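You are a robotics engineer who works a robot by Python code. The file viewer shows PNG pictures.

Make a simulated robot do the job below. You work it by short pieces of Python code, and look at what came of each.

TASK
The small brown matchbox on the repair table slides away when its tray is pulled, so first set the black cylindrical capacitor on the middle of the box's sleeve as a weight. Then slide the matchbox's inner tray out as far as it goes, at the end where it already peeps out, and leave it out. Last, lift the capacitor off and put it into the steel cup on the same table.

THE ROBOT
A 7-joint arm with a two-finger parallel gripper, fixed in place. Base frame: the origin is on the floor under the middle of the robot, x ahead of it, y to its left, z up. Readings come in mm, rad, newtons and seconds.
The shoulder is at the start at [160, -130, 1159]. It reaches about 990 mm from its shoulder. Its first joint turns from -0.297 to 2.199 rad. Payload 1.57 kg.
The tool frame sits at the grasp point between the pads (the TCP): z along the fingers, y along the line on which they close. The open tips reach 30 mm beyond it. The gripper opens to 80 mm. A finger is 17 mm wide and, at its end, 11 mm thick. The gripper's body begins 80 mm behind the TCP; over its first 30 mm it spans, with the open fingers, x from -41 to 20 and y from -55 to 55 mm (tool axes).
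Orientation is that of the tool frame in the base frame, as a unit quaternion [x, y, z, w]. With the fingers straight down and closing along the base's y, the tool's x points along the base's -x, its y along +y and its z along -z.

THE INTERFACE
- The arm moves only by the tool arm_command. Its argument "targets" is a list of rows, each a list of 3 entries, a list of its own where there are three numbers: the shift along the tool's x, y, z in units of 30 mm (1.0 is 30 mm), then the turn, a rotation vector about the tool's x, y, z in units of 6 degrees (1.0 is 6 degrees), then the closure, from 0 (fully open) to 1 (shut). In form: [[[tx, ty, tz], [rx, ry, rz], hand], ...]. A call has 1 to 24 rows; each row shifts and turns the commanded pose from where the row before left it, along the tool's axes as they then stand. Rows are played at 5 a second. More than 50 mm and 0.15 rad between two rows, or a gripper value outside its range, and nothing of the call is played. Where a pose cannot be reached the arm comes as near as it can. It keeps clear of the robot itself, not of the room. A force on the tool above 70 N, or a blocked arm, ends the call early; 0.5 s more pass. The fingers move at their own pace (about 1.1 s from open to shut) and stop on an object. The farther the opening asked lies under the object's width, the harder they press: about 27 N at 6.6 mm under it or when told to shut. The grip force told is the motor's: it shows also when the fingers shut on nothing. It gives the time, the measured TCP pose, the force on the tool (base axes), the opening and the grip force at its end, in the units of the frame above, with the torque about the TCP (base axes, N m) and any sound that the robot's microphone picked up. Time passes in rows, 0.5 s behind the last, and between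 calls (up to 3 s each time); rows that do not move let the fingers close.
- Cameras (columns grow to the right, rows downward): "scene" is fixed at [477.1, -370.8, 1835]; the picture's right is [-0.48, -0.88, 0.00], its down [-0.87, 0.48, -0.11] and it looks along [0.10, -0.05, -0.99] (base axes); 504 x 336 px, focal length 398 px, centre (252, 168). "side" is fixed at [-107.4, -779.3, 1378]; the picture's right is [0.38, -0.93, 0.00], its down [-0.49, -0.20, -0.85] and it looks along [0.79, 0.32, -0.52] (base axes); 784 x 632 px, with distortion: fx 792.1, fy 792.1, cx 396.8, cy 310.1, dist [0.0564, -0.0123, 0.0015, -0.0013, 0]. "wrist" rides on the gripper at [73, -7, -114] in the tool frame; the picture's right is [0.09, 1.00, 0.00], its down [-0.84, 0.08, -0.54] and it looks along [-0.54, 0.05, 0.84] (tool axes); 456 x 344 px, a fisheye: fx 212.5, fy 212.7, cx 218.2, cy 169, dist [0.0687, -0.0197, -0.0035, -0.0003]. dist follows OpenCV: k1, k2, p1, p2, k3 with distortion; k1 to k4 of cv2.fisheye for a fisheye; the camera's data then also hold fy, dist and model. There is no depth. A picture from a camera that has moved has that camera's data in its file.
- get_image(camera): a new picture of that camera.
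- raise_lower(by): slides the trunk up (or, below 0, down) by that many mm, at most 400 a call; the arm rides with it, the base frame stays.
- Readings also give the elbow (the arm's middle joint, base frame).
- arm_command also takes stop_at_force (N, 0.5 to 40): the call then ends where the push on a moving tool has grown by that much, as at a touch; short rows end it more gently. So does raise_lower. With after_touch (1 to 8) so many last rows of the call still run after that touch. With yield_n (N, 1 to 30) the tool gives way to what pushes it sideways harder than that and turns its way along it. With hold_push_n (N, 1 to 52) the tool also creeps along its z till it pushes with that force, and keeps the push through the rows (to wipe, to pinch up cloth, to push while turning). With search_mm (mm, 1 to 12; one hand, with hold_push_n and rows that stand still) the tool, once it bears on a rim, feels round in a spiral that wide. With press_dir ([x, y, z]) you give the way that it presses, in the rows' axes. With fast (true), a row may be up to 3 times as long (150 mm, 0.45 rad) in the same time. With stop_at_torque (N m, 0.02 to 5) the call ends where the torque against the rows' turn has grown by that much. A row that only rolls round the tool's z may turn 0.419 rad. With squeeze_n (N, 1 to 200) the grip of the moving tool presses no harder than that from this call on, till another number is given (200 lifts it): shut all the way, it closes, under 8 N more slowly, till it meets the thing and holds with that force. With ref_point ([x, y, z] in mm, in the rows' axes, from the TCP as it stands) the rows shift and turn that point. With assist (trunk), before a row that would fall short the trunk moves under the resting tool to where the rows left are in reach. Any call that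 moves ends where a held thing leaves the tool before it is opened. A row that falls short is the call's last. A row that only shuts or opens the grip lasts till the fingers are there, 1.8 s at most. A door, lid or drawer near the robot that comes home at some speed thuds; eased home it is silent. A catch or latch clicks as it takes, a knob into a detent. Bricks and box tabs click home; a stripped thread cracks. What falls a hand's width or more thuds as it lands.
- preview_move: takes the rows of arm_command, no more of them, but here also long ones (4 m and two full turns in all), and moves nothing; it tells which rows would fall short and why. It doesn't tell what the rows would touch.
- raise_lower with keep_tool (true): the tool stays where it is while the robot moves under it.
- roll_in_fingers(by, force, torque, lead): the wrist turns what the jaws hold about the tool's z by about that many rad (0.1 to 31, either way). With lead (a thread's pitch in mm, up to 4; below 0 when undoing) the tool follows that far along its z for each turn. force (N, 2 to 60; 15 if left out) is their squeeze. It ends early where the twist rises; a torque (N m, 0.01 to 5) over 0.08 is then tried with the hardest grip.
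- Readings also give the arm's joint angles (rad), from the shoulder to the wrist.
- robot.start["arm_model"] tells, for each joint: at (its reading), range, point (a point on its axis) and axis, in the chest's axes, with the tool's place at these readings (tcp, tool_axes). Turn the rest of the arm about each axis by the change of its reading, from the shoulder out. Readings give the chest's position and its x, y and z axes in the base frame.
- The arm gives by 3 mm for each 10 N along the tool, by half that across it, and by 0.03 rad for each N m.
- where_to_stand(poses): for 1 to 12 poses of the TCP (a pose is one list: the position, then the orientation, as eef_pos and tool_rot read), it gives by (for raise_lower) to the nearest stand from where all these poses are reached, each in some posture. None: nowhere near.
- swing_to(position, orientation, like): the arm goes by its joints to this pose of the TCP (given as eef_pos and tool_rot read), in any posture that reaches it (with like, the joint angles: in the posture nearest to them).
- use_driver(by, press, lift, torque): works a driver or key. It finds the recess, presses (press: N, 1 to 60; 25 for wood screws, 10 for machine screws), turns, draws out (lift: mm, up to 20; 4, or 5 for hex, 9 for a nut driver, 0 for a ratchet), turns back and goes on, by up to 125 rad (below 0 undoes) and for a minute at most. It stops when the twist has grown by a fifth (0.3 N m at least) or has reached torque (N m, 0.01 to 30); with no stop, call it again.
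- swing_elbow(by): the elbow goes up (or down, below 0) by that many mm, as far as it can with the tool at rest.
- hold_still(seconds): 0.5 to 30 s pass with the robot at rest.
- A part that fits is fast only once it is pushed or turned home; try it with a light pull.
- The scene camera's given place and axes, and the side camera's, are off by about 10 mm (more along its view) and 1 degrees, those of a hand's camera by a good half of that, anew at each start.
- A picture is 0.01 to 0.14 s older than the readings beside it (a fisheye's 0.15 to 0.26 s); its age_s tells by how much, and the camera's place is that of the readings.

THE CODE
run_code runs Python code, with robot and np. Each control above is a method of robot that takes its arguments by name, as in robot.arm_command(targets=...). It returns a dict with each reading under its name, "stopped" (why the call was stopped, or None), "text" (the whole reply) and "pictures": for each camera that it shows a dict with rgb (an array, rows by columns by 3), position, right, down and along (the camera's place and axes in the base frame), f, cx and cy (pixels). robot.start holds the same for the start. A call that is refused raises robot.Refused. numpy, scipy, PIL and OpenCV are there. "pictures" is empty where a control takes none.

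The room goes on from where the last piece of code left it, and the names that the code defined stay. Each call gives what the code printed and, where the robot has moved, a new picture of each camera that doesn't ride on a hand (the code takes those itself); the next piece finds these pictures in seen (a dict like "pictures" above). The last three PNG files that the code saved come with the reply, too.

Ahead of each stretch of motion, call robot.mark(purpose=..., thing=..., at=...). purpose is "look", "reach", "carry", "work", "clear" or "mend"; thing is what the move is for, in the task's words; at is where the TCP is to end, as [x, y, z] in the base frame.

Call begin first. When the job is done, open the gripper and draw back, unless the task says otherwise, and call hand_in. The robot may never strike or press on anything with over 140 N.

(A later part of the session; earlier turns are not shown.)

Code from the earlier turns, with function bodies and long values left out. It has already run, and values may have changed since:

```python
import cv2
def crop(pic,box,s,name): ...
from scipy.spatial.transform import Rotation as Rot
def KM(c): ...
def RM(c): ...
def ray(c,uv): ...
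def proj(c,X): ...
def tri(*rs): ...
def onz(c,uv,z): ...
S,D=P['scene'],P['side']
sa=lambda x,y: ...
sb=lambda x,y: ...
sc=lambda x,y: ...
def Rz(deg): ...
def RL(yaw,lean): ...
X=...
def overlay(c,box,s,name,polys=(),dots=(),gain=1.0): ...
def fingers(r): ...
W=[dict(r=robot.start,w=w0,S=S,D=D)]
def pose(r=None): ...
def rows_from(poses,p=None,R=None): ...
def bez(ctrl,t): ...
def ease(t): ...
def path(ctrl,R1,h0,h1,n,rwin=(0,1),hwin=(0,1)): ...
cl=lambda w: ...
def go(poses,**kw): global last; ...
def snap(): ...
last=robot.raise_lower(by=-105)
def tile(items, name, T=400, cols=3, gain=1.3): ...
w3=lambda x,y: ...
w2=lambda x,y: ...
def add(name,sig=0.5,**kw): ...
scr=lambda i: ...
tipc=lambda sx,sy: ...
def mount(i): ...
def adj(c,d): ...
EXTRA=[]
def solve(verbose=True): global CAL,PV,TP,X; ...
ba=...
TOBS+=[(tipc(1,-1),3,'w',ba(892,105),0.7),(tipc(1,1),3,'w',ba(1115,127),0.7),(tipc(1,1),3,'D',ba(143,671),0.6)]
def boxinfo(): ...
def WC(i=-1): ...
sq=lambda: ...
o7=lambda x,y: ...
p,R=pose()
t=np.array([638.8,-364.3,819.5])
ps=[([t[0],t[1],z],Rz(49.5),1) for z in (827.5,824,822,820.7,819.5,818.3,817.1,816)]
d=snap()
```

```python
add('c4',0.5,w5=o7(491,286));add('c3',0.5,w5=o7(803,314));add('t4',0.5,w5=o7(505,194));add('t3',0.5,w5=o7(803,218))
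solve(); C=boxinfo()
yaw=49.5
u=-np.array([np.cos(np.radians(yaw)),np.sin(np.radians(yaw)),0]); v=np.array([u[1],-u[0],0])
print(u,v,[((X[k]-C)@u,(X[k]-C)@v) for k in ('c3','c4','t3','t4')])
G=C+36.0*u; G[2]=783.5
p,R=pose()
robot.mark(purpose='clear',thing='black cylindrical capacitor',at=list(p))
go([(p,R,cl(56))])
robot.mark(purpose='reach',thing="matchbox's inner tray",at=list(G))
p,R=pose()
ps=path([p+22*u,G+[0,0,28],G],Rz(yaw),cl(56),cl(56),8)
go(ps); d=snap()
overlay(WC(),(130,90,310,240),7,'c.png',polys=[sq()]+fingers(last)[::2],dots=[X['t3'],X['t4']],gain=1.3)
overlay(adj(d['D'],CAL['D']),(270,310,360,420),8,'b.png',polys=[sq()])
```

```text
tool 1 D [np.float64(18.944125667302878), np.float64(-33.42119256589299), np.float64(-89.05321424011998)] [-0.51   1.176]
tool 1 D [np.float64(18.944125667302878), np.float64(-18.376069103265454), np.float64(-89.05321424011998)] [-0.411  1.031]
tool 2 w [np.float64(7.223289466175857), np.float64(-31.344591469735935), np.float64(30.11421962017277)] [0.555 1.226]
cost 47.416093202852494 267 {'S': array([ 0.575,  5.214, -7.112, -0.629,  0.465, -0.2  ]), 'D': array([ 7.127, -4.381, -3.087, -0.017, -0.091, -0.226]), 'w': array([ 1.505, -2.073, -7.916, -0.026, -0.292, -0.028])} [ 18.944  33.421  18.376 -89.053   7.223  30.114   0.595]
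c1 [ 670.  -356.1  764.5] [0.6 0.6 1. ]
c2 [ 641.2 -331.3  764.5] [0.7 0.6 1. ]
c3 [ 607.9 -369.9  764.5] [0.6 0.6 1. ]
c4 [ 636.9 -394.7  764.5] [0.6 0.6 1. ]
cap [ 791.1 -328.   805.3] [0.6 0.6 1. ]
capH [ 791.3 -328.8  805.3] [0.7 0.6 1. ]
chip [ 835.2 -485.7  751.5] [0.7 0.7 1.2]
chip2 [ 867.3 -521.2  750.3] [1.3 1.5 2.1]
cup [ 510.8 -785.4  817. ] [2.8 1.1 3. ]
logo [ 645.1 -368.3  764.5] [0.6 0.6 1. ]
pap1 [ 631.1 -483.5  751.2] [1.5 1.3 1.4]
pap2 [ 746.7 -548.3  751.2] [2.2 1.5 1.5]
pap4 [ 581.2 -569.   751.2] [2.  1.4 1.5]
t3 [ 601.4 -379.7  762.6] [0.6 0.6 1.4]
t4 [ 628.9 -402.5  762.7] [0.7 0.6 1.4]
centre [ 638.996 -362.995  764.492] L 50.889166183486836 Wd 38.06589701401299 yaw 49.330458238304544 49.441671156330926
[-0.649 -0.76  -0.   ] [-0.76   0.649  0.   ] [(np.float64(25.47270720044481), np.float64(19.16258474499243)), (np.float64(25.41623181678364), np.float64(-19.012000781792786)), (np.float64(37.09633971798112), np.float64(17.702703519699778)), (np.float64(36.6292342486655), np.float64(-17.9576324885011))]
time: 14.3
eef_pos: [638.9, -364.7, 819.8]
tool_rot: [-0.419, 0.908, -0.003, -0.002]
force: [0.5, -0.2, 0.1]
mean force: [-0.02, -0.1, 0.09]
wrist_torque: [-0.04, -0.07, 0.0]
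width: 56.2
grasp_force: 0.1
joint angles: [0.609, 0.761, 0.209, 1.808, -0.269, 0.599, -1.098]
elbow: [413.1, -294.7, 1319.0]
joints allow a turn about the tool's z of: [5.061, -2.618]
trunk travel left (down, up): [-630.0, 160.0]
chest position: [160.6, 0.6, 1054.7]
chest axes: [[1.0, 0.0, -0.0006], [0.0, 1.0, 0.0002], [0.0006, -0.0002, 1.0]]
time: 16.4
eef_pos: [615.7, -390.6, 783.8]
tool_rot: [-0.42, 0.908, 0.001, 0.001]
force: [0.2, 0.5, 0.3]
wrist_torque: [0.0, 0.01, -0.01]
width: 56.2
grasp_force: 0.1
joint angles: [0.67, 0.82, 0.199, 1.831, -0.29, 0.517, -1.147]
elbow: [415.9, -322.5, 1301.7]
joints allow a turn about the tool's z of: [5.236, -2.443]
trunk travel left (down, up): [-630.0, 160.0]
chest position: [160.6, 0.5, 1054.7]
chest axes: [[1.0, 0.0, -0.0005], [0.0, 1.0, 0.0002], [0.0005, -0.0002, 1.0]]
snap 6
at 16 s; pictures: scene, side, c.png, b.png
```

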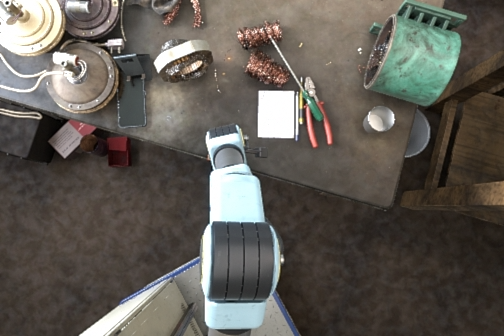

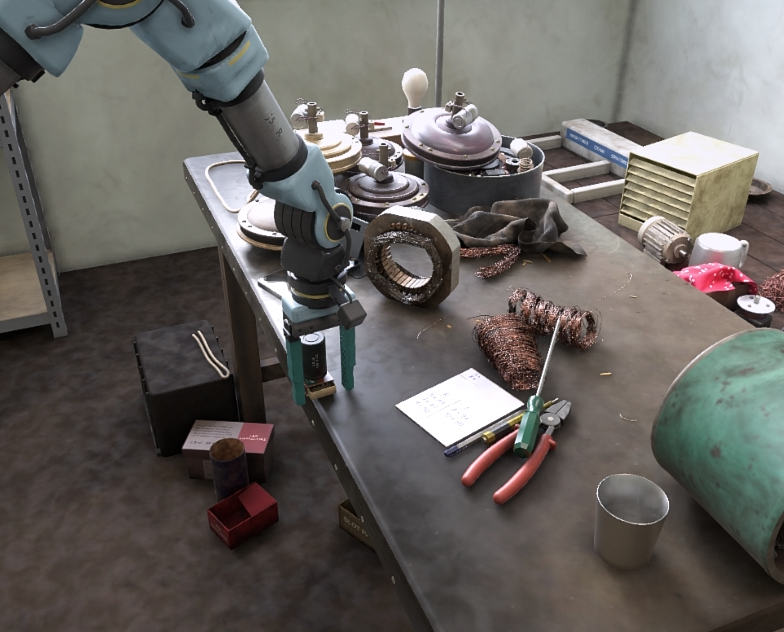

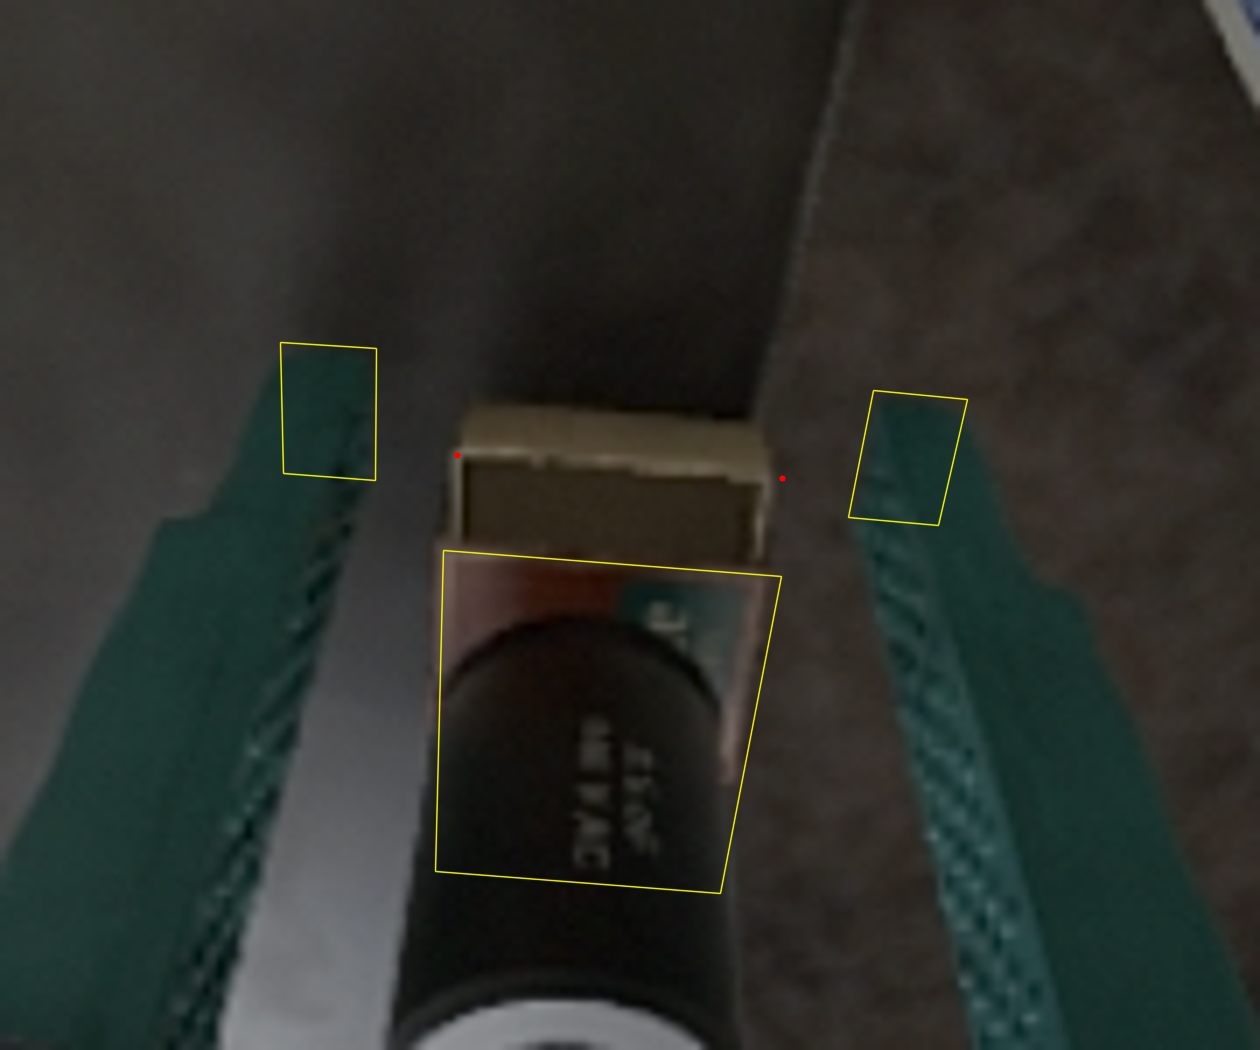

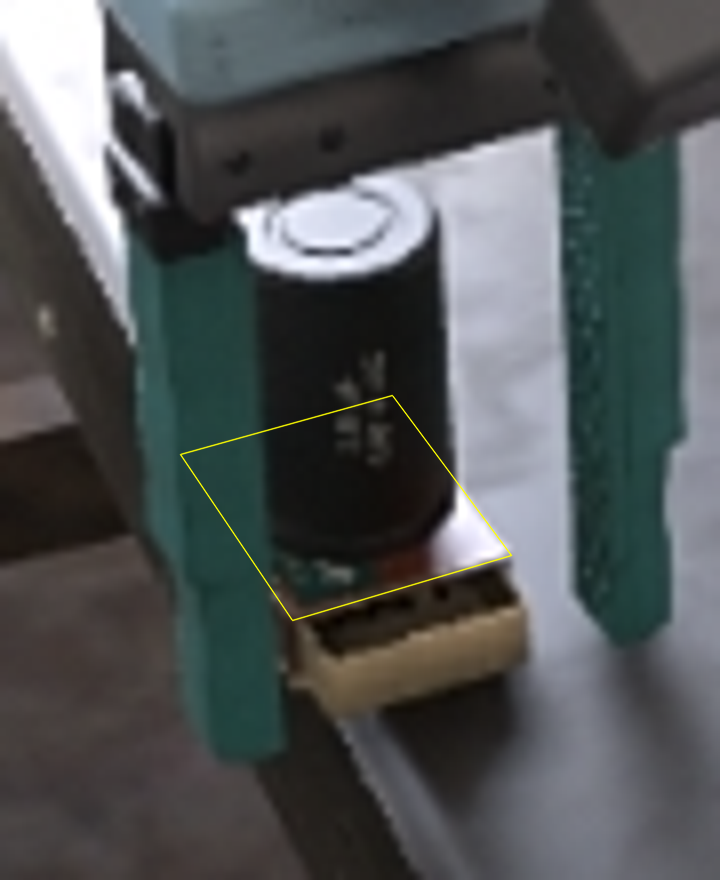

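```python
mp=np.mean([mount(i)[0] for i in range(len(W))],0); mR=Rot.concatenate([mount(i)[1] for i in range(len(W))]).mean()
def TC(i=-1):
    c=dict(W[i]['w']);c['position']=mp;c['right'],c['down'],c['along']=mR.as_matrix().T;return adj(c,CAL['w'])
q7=lambda x,y:(130+x/7-.5,90+y/7-.5)
zt=783.8-764.5
print(mp)
for n,uv,z in (('c4',(437,544),zt),('c3',(775,570),zt),('t4',(452,449),zt+1.8),('t3',(774,473),zt+1.8),('tipL',(377,353),30),('tipR',(876,392),30)):
    print(n,onz(TC(),q7(*uv),z))
overlay(TC(),(160,125,280,200),10,'c.png',gain=1.8)
```

```text
[  73.451   -7.412 -114.452]
c4 [-10.186 -19.547  19.3  ]
c3 [-10.127  18.391  19.3  ]
t4 [  1.008 -18.388  21.1  ]
t3 [ 1.259 16.767 21.1  ]
tipL [  7.552 -27.963  30.   ]
tipR [ 7.884 28.299 30.   ]
at 16 s; pictures: c.png
```

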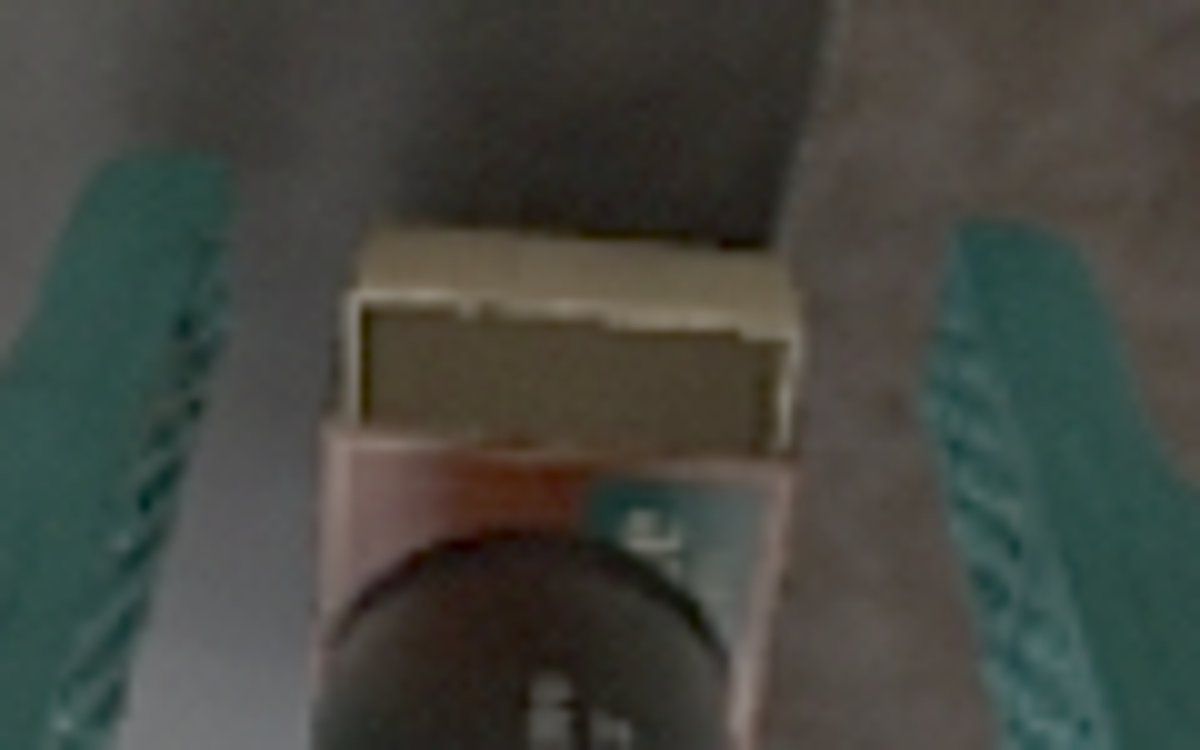

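```python
last=robot.arm_command(targets=[[[0.7/30,-0.7/30,0],[0,0,0],cl(56)],[[0,0,0],[0,0,0],1.0]],squeeze_n=5); print(last['text']); d=snap()
overlay(TC(),(160,125,280,215),10,'c.png',gain=1.8)
overlay(adj(d['D'],CAL['D']),(270,310,360,420),8,'b.png',polys=[sq()])
```

```text
time: 19.0
eef_pos: [615.4, -390.9, 783.9]
tool_rot: [-0.42, 0.907, 0.002, 0.001]
force: [-0.9, 0.0, 2.6]
wrist_torque: [-0.03, -0.01, -0.01]
width: 34.8
grasp_force: 5.6
joint angles: [0.672, 0.82, 0.201, 1.829, -0.29, 0.52, -1.147]
elbow: [416.0, -323.7, 1301.6]
joints allow a turn about the tool's z of: [5.236, -2.443]
trunk travel left (down, up): [-630.0, 160.0]
chest position: [160.5, 0.6, 1054.8]
chest axes: [[1.0, 0.0, -0.0004], [0.0, 1.0, 0.0002], [0.0004, -0.0002, 1.0]]
snap 7
at 19 s; pictures: scene, side, c.png, b.png
```

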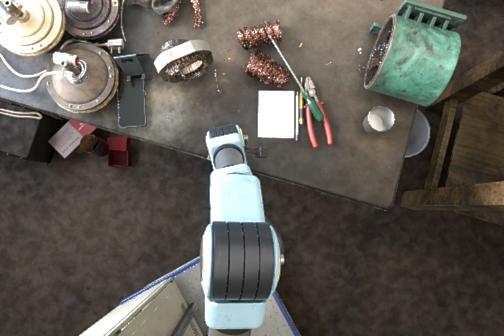

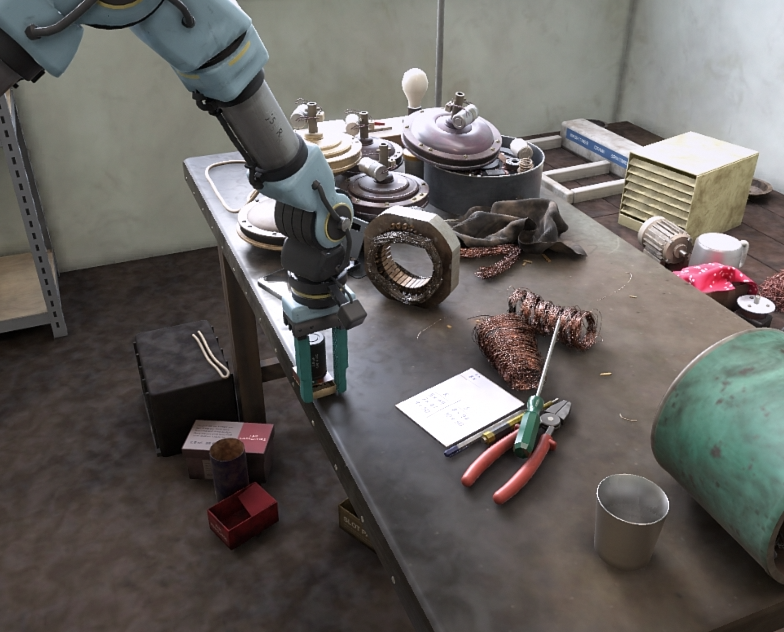

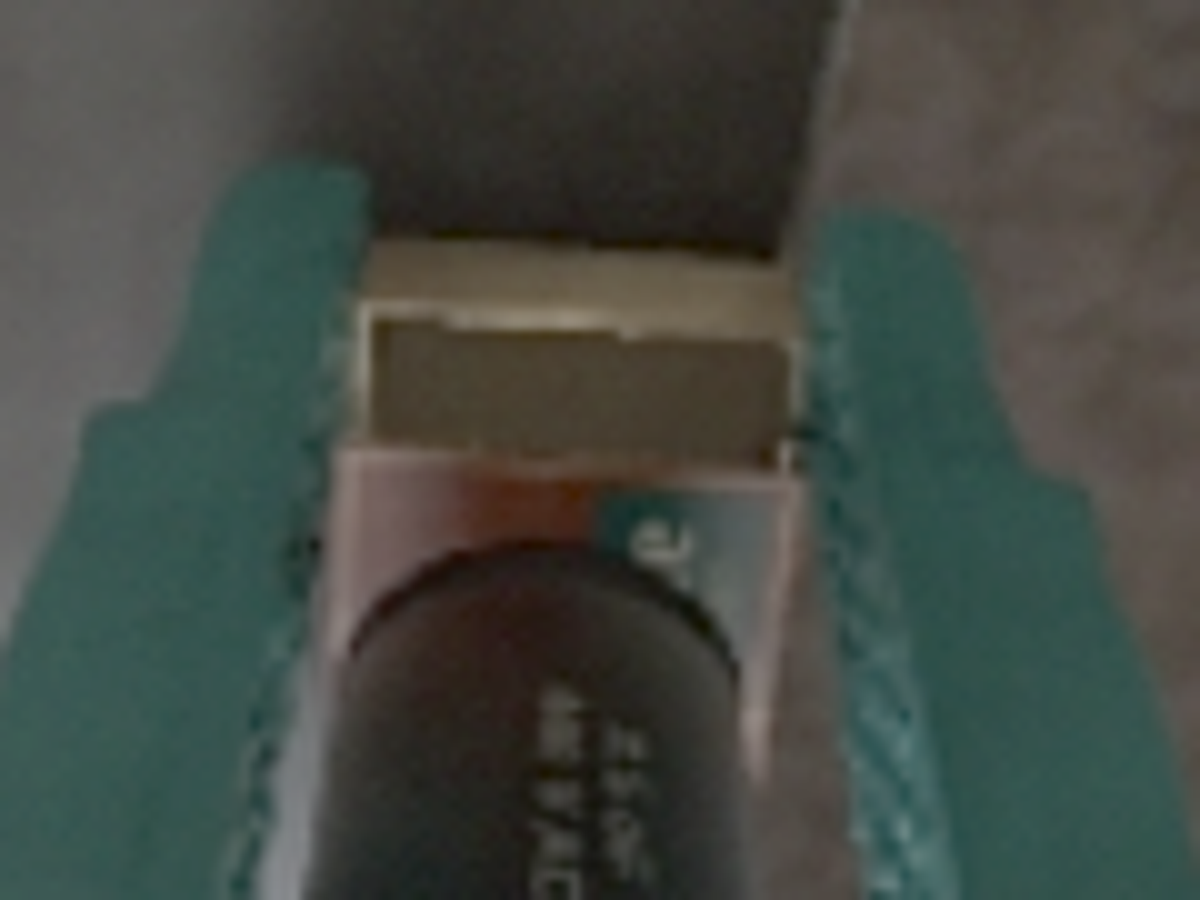

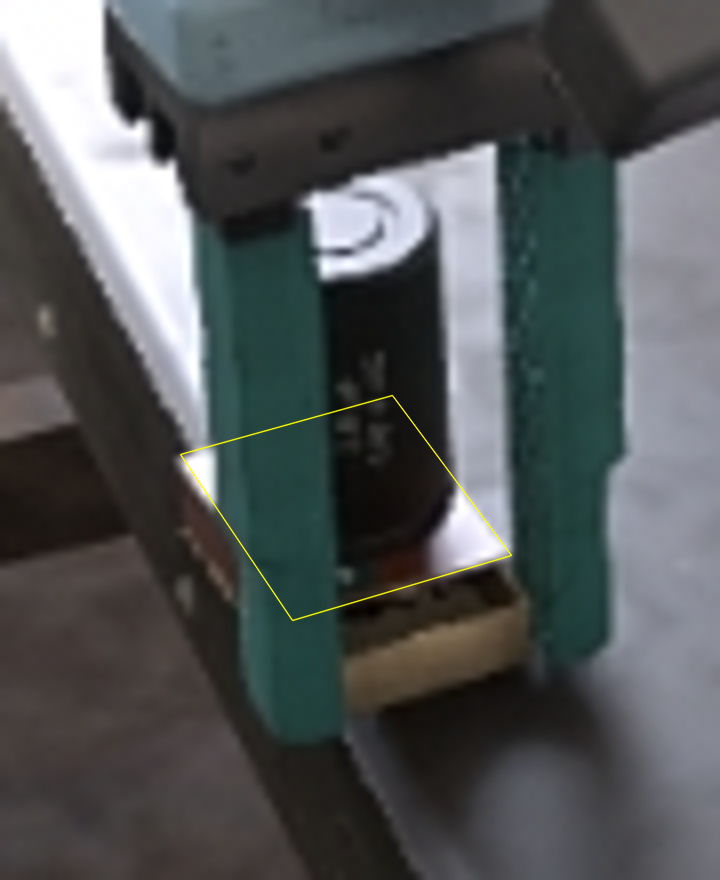

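```python
p,R=pose(); P7=p.copy()
robot.mark(purpose='work',thing="matchbox's inner tray",at=list(p+26*u))
ps=[(p+s*u,R,1) for s in (1,3,6,9,12,15,18,21,23,24)]
go(ps,stop_at_force=4); d=snap()
overlay(TC(),(160,125,280,235),10,'c.png',gain=1.8)
overlay(adj(d['D'],CAL['D']),(270,320,370,430),8,'b.png',polys=[sq()])
print((pose()[0]-P7)@u,(pose()[0]-P7)@v)
```

```text
time: 21.3
eef_pos: [600.5, -409.3, 784.2]
tool_rot: [-0.42, 0.908, 0.0, 0.0]
force: [-0.8, -0.6, 0.3]
wrist_torque: [-0.02, 0.0, 0.02]
width: 34.8
grasp_force: 5.5
joint angles: [0.719, 0.815, 0.202, 1.843, -0.298, 0.513, -1.183]
elbow: [406.0, -333.6, 1304.0]
joints allow a turn about the tool's z of: [5.411, -2.443]
trunk travel left (down, up): [-630.0, 160.0]
chest position: [160.6, 0.5, 1054.7]
chest axes: [[1.0, 0.0, -0.0005], [0.0, 1.0, 0.0003], [0.0005, -0.0003, 1.0]]
snap 8
23.66824568716032 -0.6197952018349571
at 21 s; pictures: scene, side, c.png, b.png
```

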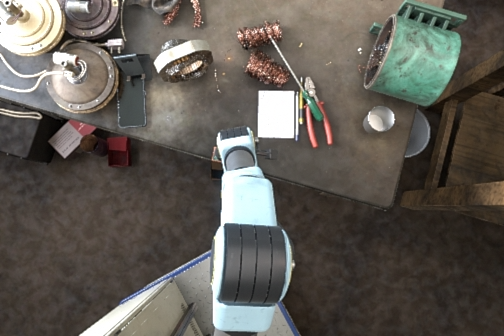

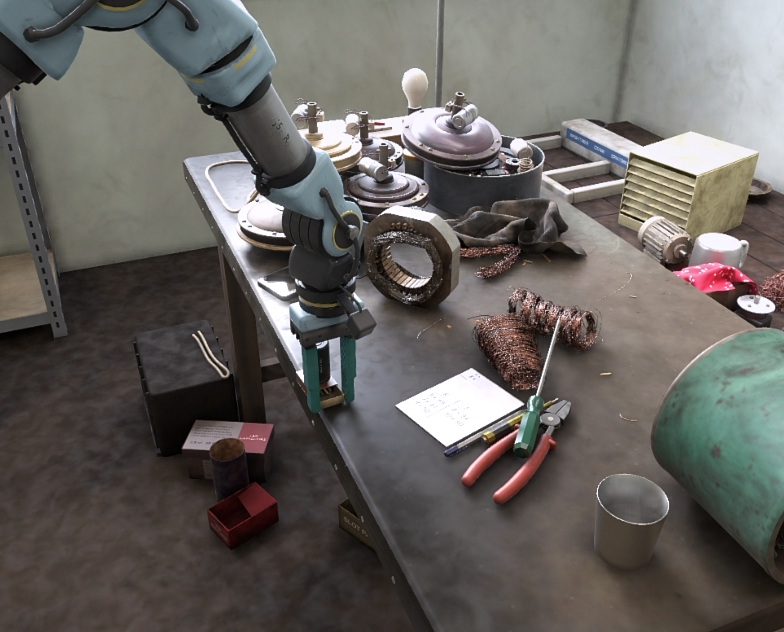

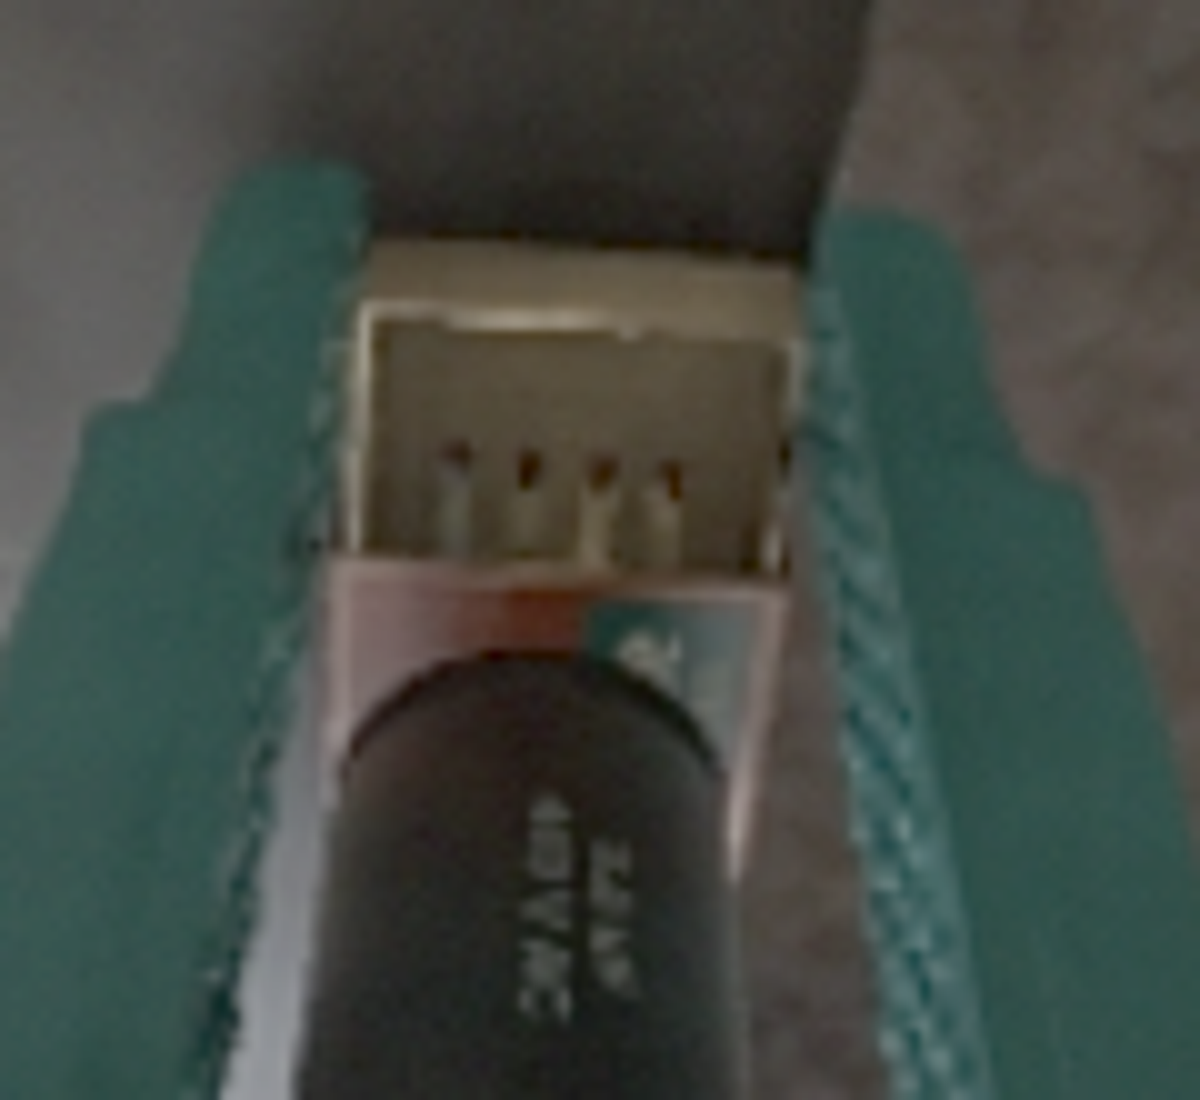

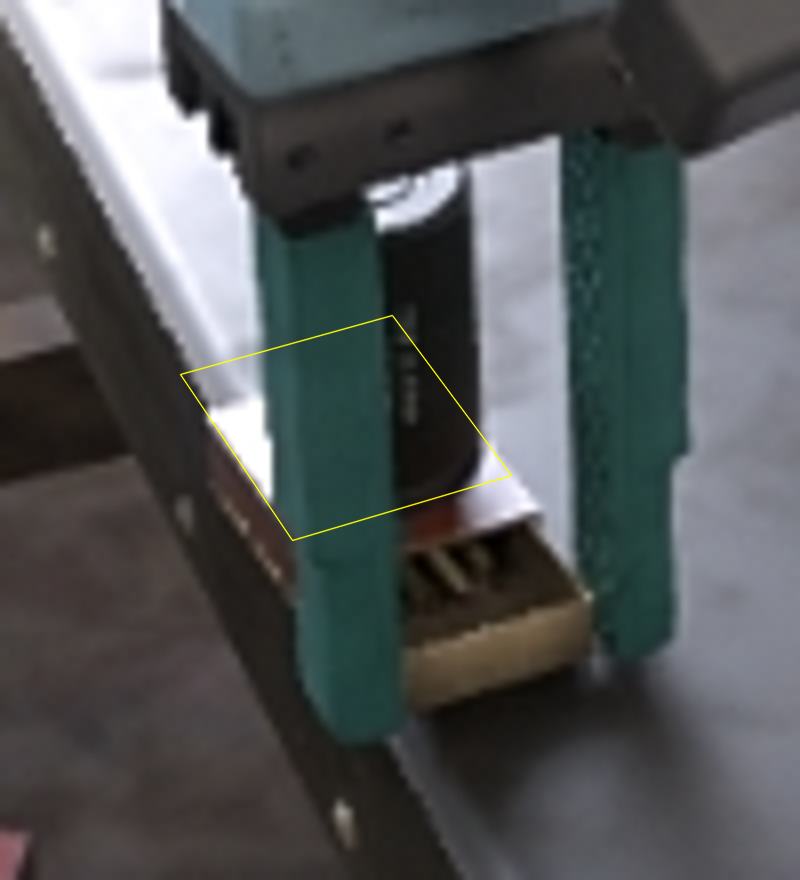

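```python
q10=lambda x,y:(160+x/10-.5,125+y/10-.5)
for n,uv,z in (('c4 before',(336,440),zt),('c3 before',(808,476),zt),('c4',(328,553),zt),('c3',(790,584),zt),('t4',(358,299),zt+1.8),('t3',(806,334),zt+1.8)):
    print(n,onz(TC(),q10(*uv),z))
DC=adj(D,CAL['D']);SC=adj(S,CAL['S'])
d8=lambda x,y:(270+x/8-.5,320+y/8-.5)
for n,uv in (('c4',(541,514)),('c2',(207,412))):
    Y=onz(DC,d8(*uv),764.5); print(n,Y,(Y-X[n])@u,(Y-X[n])@v)
last=robot.hold_still(seconds=1.0); print(last['text'])
```

```text
c4 before [-11.293 -18.599  19.3  ]
c3 before [-11.216  18.62   19.3  ]
c4 [-22.251 -18.983  19.3  ]
c3 [-21.844  18.716  19.3  ]
t4 [  0.434 -17.43   21.1  ]
t3 [ 0.537 16.894 21.1  ]
c4 [ 629.232 -403.867  764.5  ] 12.00453541698019 -0.10802308697635474
c2 [ 633.478 -340.577  764.5  ] 12.048586090282972 -0.14817737508237486
time: 22.3
eef_pos: [600.7, -409.1, 784.3]
tool_rot: [-0.42, 0.908, 0.0, 0.0]
force: [0.7, -0.2, 0.2]
mean force: [0.07, 0.02, -0.38]
wrist_torque: [0.01, 0.0, 0.01]
width: 34.8
grasp_force: 5.1
joint angles: [0.719, 0.815, 0.202, 1.843, -0.298, 0.513, -1.183]
elbow: [407.0, -332.8, 1302.8]
trunk travel left (down, up): [-630.0, 160.0]
chest position: [160.6, 0.5, 1054.7]
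chest axes: [[1.0, 0.0, -0.0006], [0.0, 1.0, 0.0003], [0.0006, -0.0003, 1.0]]
at 22 s; pictures: scene, side
```

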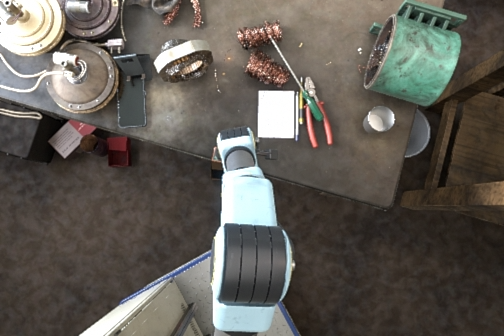

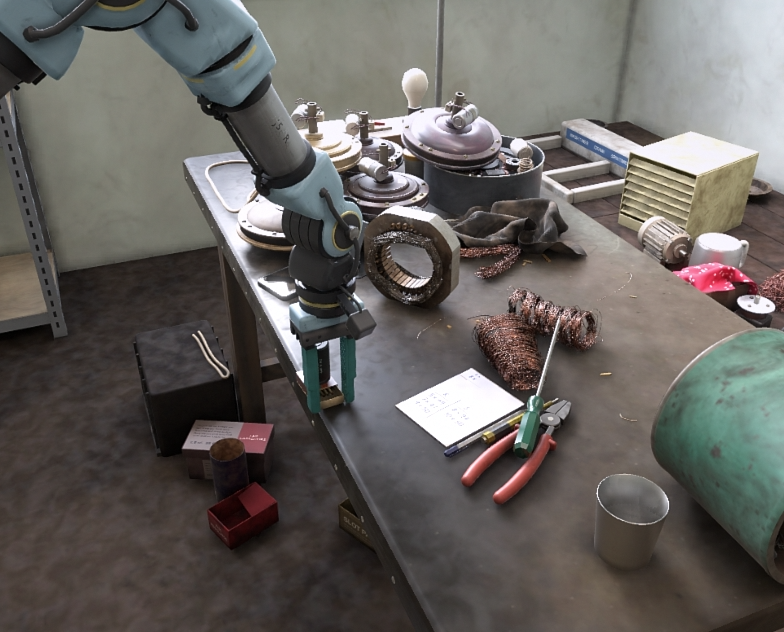

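```python
def step(rows,**kw):
    global last
    last=robot.arm_command(targets=[[[a/30,0,b/30],[0,0,0],1.0] for a,b in rows],**kw); print(last['text'])
    d=snap()
    overlay(TC(),(160,125,280,235),10,'c.png',gain=1.8)
    overlay(adj(d['D'],CAL['D']),(270,320,370,430),8,'b.png',polys=[np.array(sq())+12*u])
    print((pose()[0]-P7)@u,(pose()[0]-P7)@v)
robot.mark(purpose='work',thing="matchbox's inner tray",at=list(pose()[0]+5*u))
step([(0,0.7),(0.5,0.2),(1.5,0),(1.5,0),(1.5,0),(0,0),(0,0),(0,0)])
```

```text
time: 24.0
eef_pos: [597.0, -413.5, 783.8]
tool_rot: [-0.42, 0.907, 0.001, 0.002]
force: [-1.4, 0.6, 1.6]
mean force: [-1.07, 1.17, 1.94]
wrist_torque: [0.09, 0.03, 0.07]
width: 34.8
grasp_force: 5.1
joint angles: [0.731, 0.817, 0.206, 1.841, -0.298, 0.515, -1.194]
elbow: [402.7, -337.0, 1306.8]
joints allow a turn about the tool's z of: [5.411, -2.443]
trunk travel left (down, up): [-630.0, 160.0]
chest position: [160.5, 0.6, 1054.8]
chest axes: [[1.0, 0.0, -0.0004], [0.0, 1.0, 0.0002], [0.0004, -0.0002, 1.0]]
snap 9
29.13501891183608 -0.6860561252216131
at 24 s; pictures: scene, side, c.png, b.png
```

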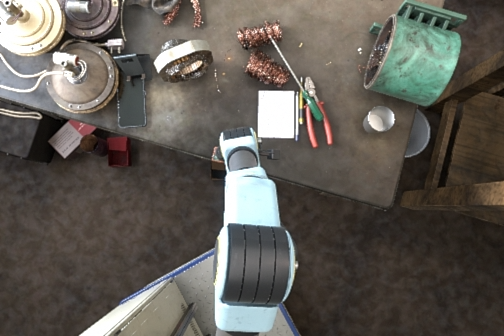

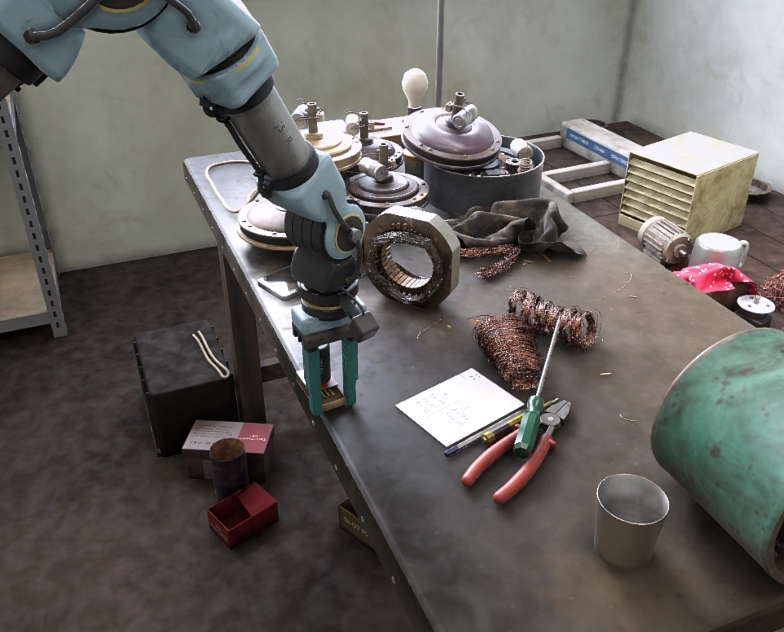

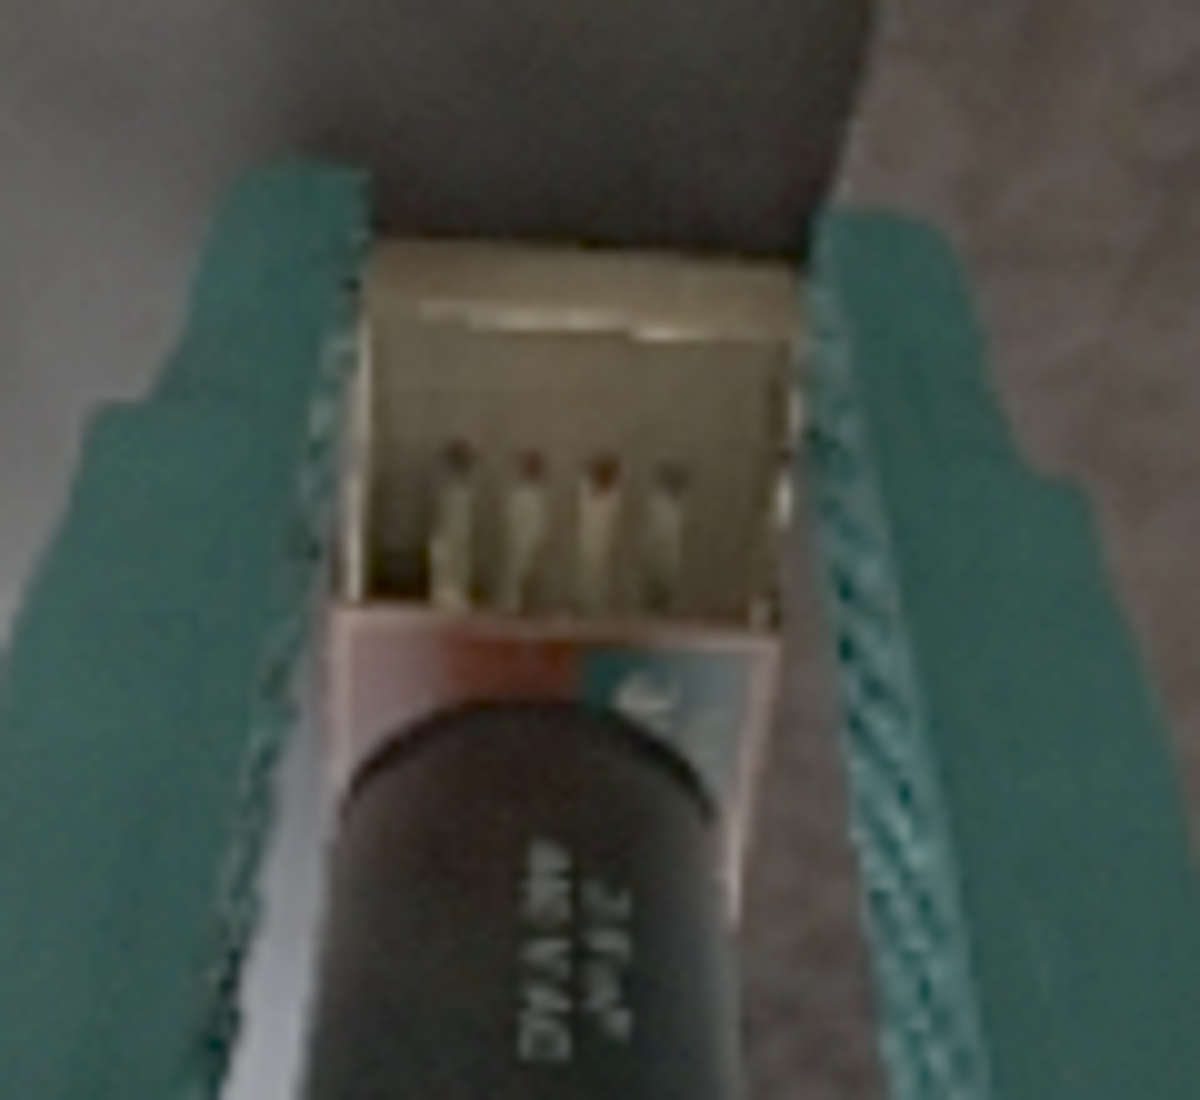

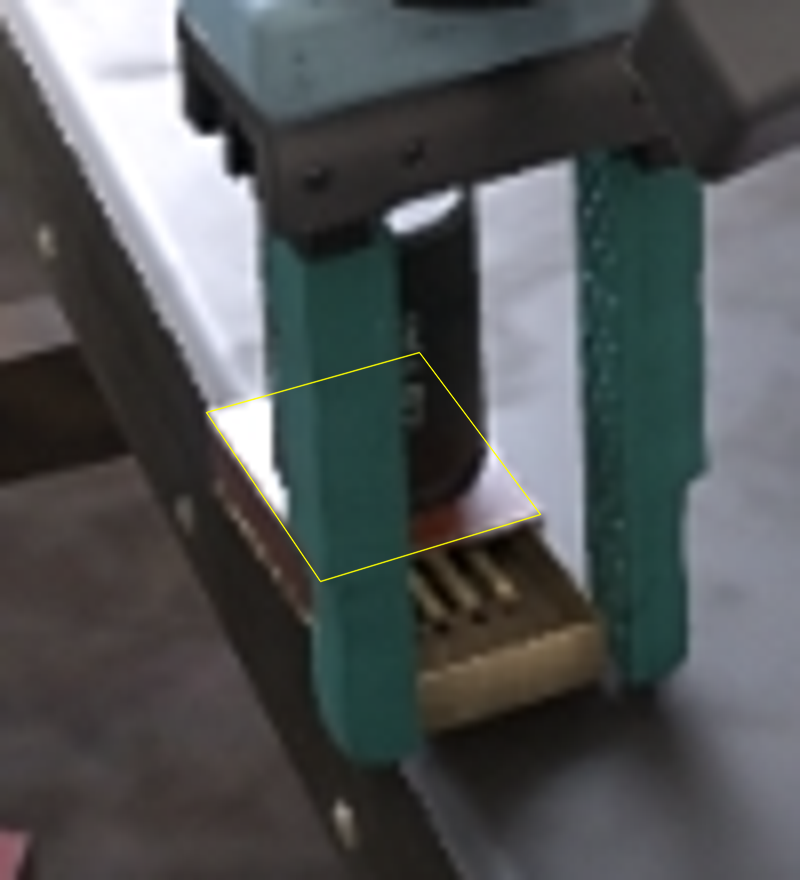

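```python
print(onz(TC(),q10(330,603),zt),onz(TC(),q10(779,634),zt))
robot.mark(purpose='work',thing="matchbox's inner tray",at=list(pose()[0]+8*u))
step([(1,0.05),(2,0.05),(2,0),(2,0),(1,0),(0,0),(0,0),(0,0)])
```

```text
[-27.323 -18.714  19.3  ] [-27.048  18.55   19.3  ]
time: 25.7
eef_pos: [593.3, -419.5, 782.8]
tool_rot: [-0.419, 0.908, 0.002, 0.003]
force: [0.5, 1.6, 1.6]
mean force: [0.92, 1.08, 1.96]
wrist_torque: [0.09, 0.0, 0.0]
width: 34.8
grasp_force: 5.0
joint angles: [0.747, 0.817, 0.206, 1.847, -0.302, 0.508, -1.204]
elbow: [401.3, -342.7, 1304.2]
joints allow a turn about the tool's z of: [5.411, -2.443]
trunk travel left (down, up): [-630.0, 160.0]
chest position: [160.6, 0.6, 1054.7]
chest axes: [[1.0, 0.0, -0.0005], [0.0, 1.0, 0.0002], [0.0005, -0.0002, 1.0]]
snap 10
36.10041248425797 -1.7692423424825672
at 26 s; pictures: scene, side, c.png, b.png
```

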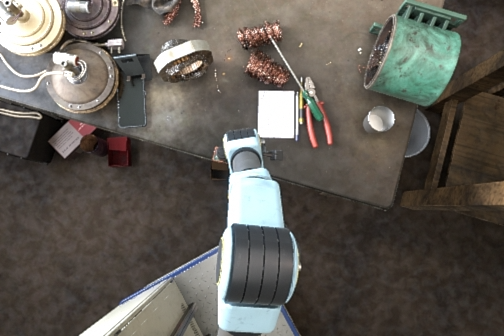

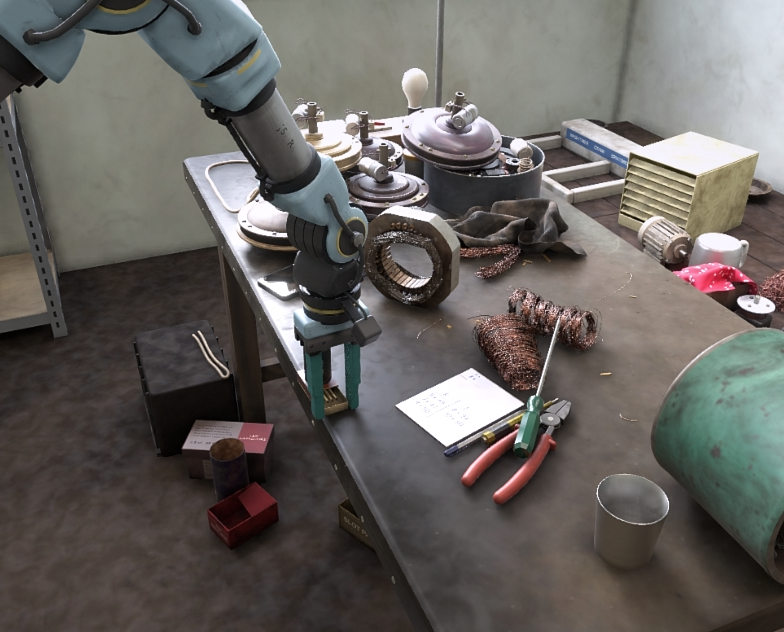

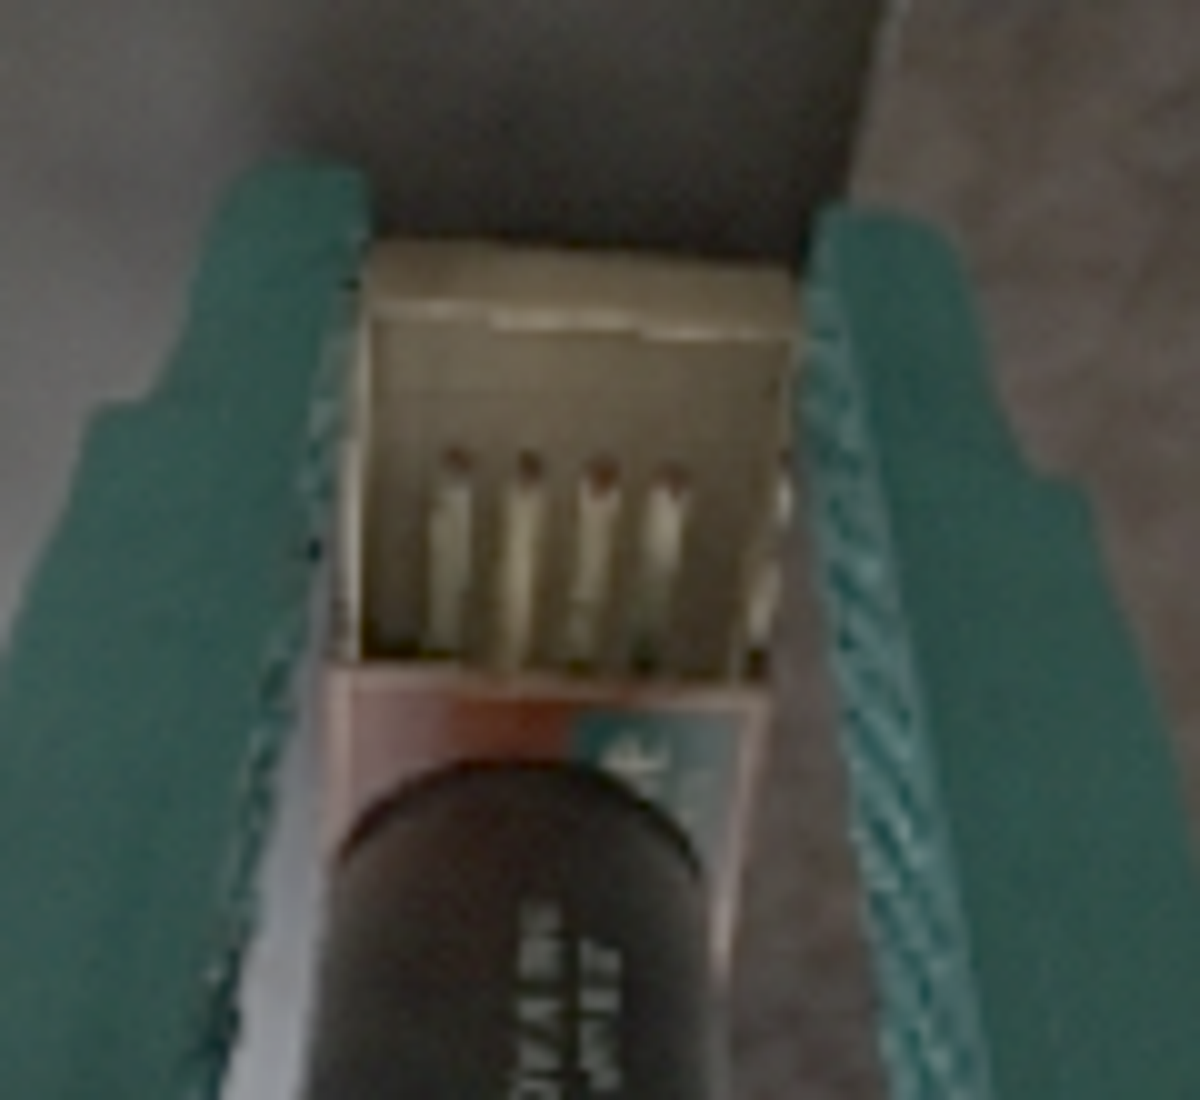

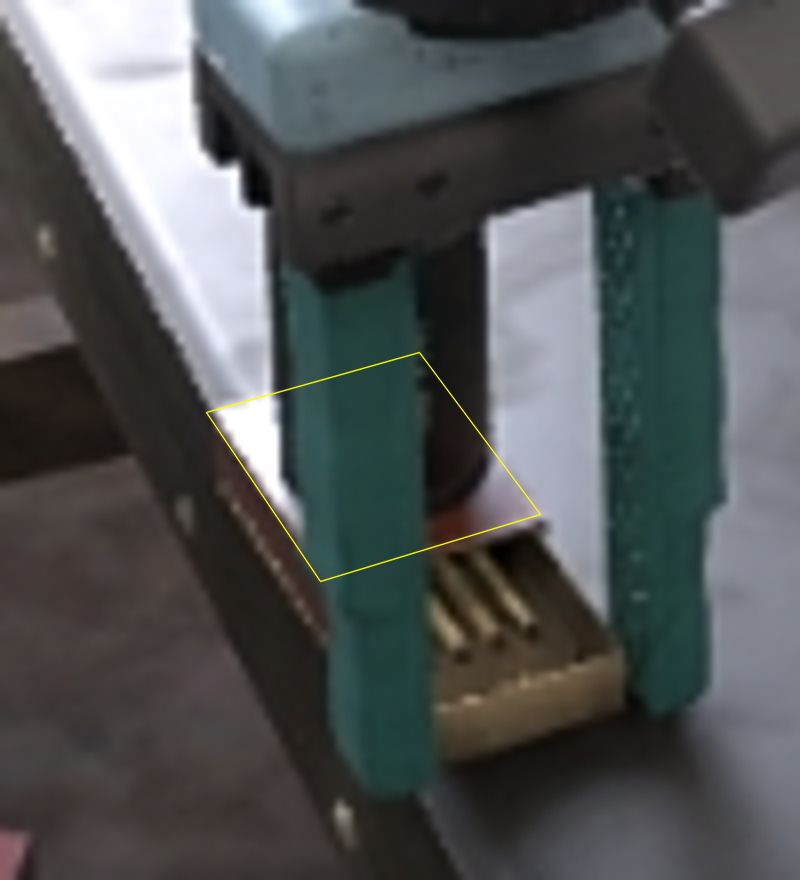

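```python
print(onz(TC(),q10(328,660),zt),onz(TC(),q10(769,690),zt))
robot.mark(purpose='work',thing="matchbox's inner tray",at=list(pose()[0]+3*u))
step([(1,0.05),(1,0.05),(1,0),(0,0),(0,0),(0,0)])
def shift(a,b,box):
    x0,y0,x1,y1=box
    A=cv2.resize(a['rgb'][y0:y1,x0:x1],None,fx=8,fy=8,interpolation=cv2.INTER_CUBIC)
    B=cv2.resize(b['rgb'][y0-8:y1+8,x0-8:x1+8],None,fx=8,fy=8,interpolation=cv2.INTER_CUBIC)
    m=cv2.matchTemplate(B,A,cv2.TM_CCOEFF_NORMED);_,s,_,l=cv2.minMaxLoc(m);return np.array(l)/8-8,s
print('sleeve shift in wrist px',shift(W[-2]['w'],W[-1]['w'],(195,189,234,206)))
```

```text
[-33.363 -18.765  19.3  ] [-33.082  18.56   19.3  ]
time: 27.0
eef_pos: [589.5, -422.1, 782.6]
tool_rot: [-0.419, 0.908, 0.002, 0.002]
force: [-1.3, 1.5, 2.4]
mean force: [-0.36, 0.78, 1.02]
wrist_torque: [0.04, 0.01, 0.0]
width: 34.8
grasp_force: 4.8
joint angles: [0.754, 0.815, 0.206, 1.848, -0.304, 0.508, -1.21]
elbow: [398.4, -342.9, 1302.8]
joints allow a turn about the tool's z of: [5.411, -2.443]
trunk travel left (down, up): [-630.0, 160.0]
chest position: [160.5, 0.6, 1054.8]
chest axes: [[1.0, 0.0, -0.0004], [0.0, 1.0, 0.0002], [0.0004, -0.0002, 1.0]]
snap 11
40.54537057847274 -0.5682645988609769
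sleeve shift in wrist px (array([0., 0.]), 0.9882745146751404)
at 27 s; pictures: scene, side, c.png, b.png
```

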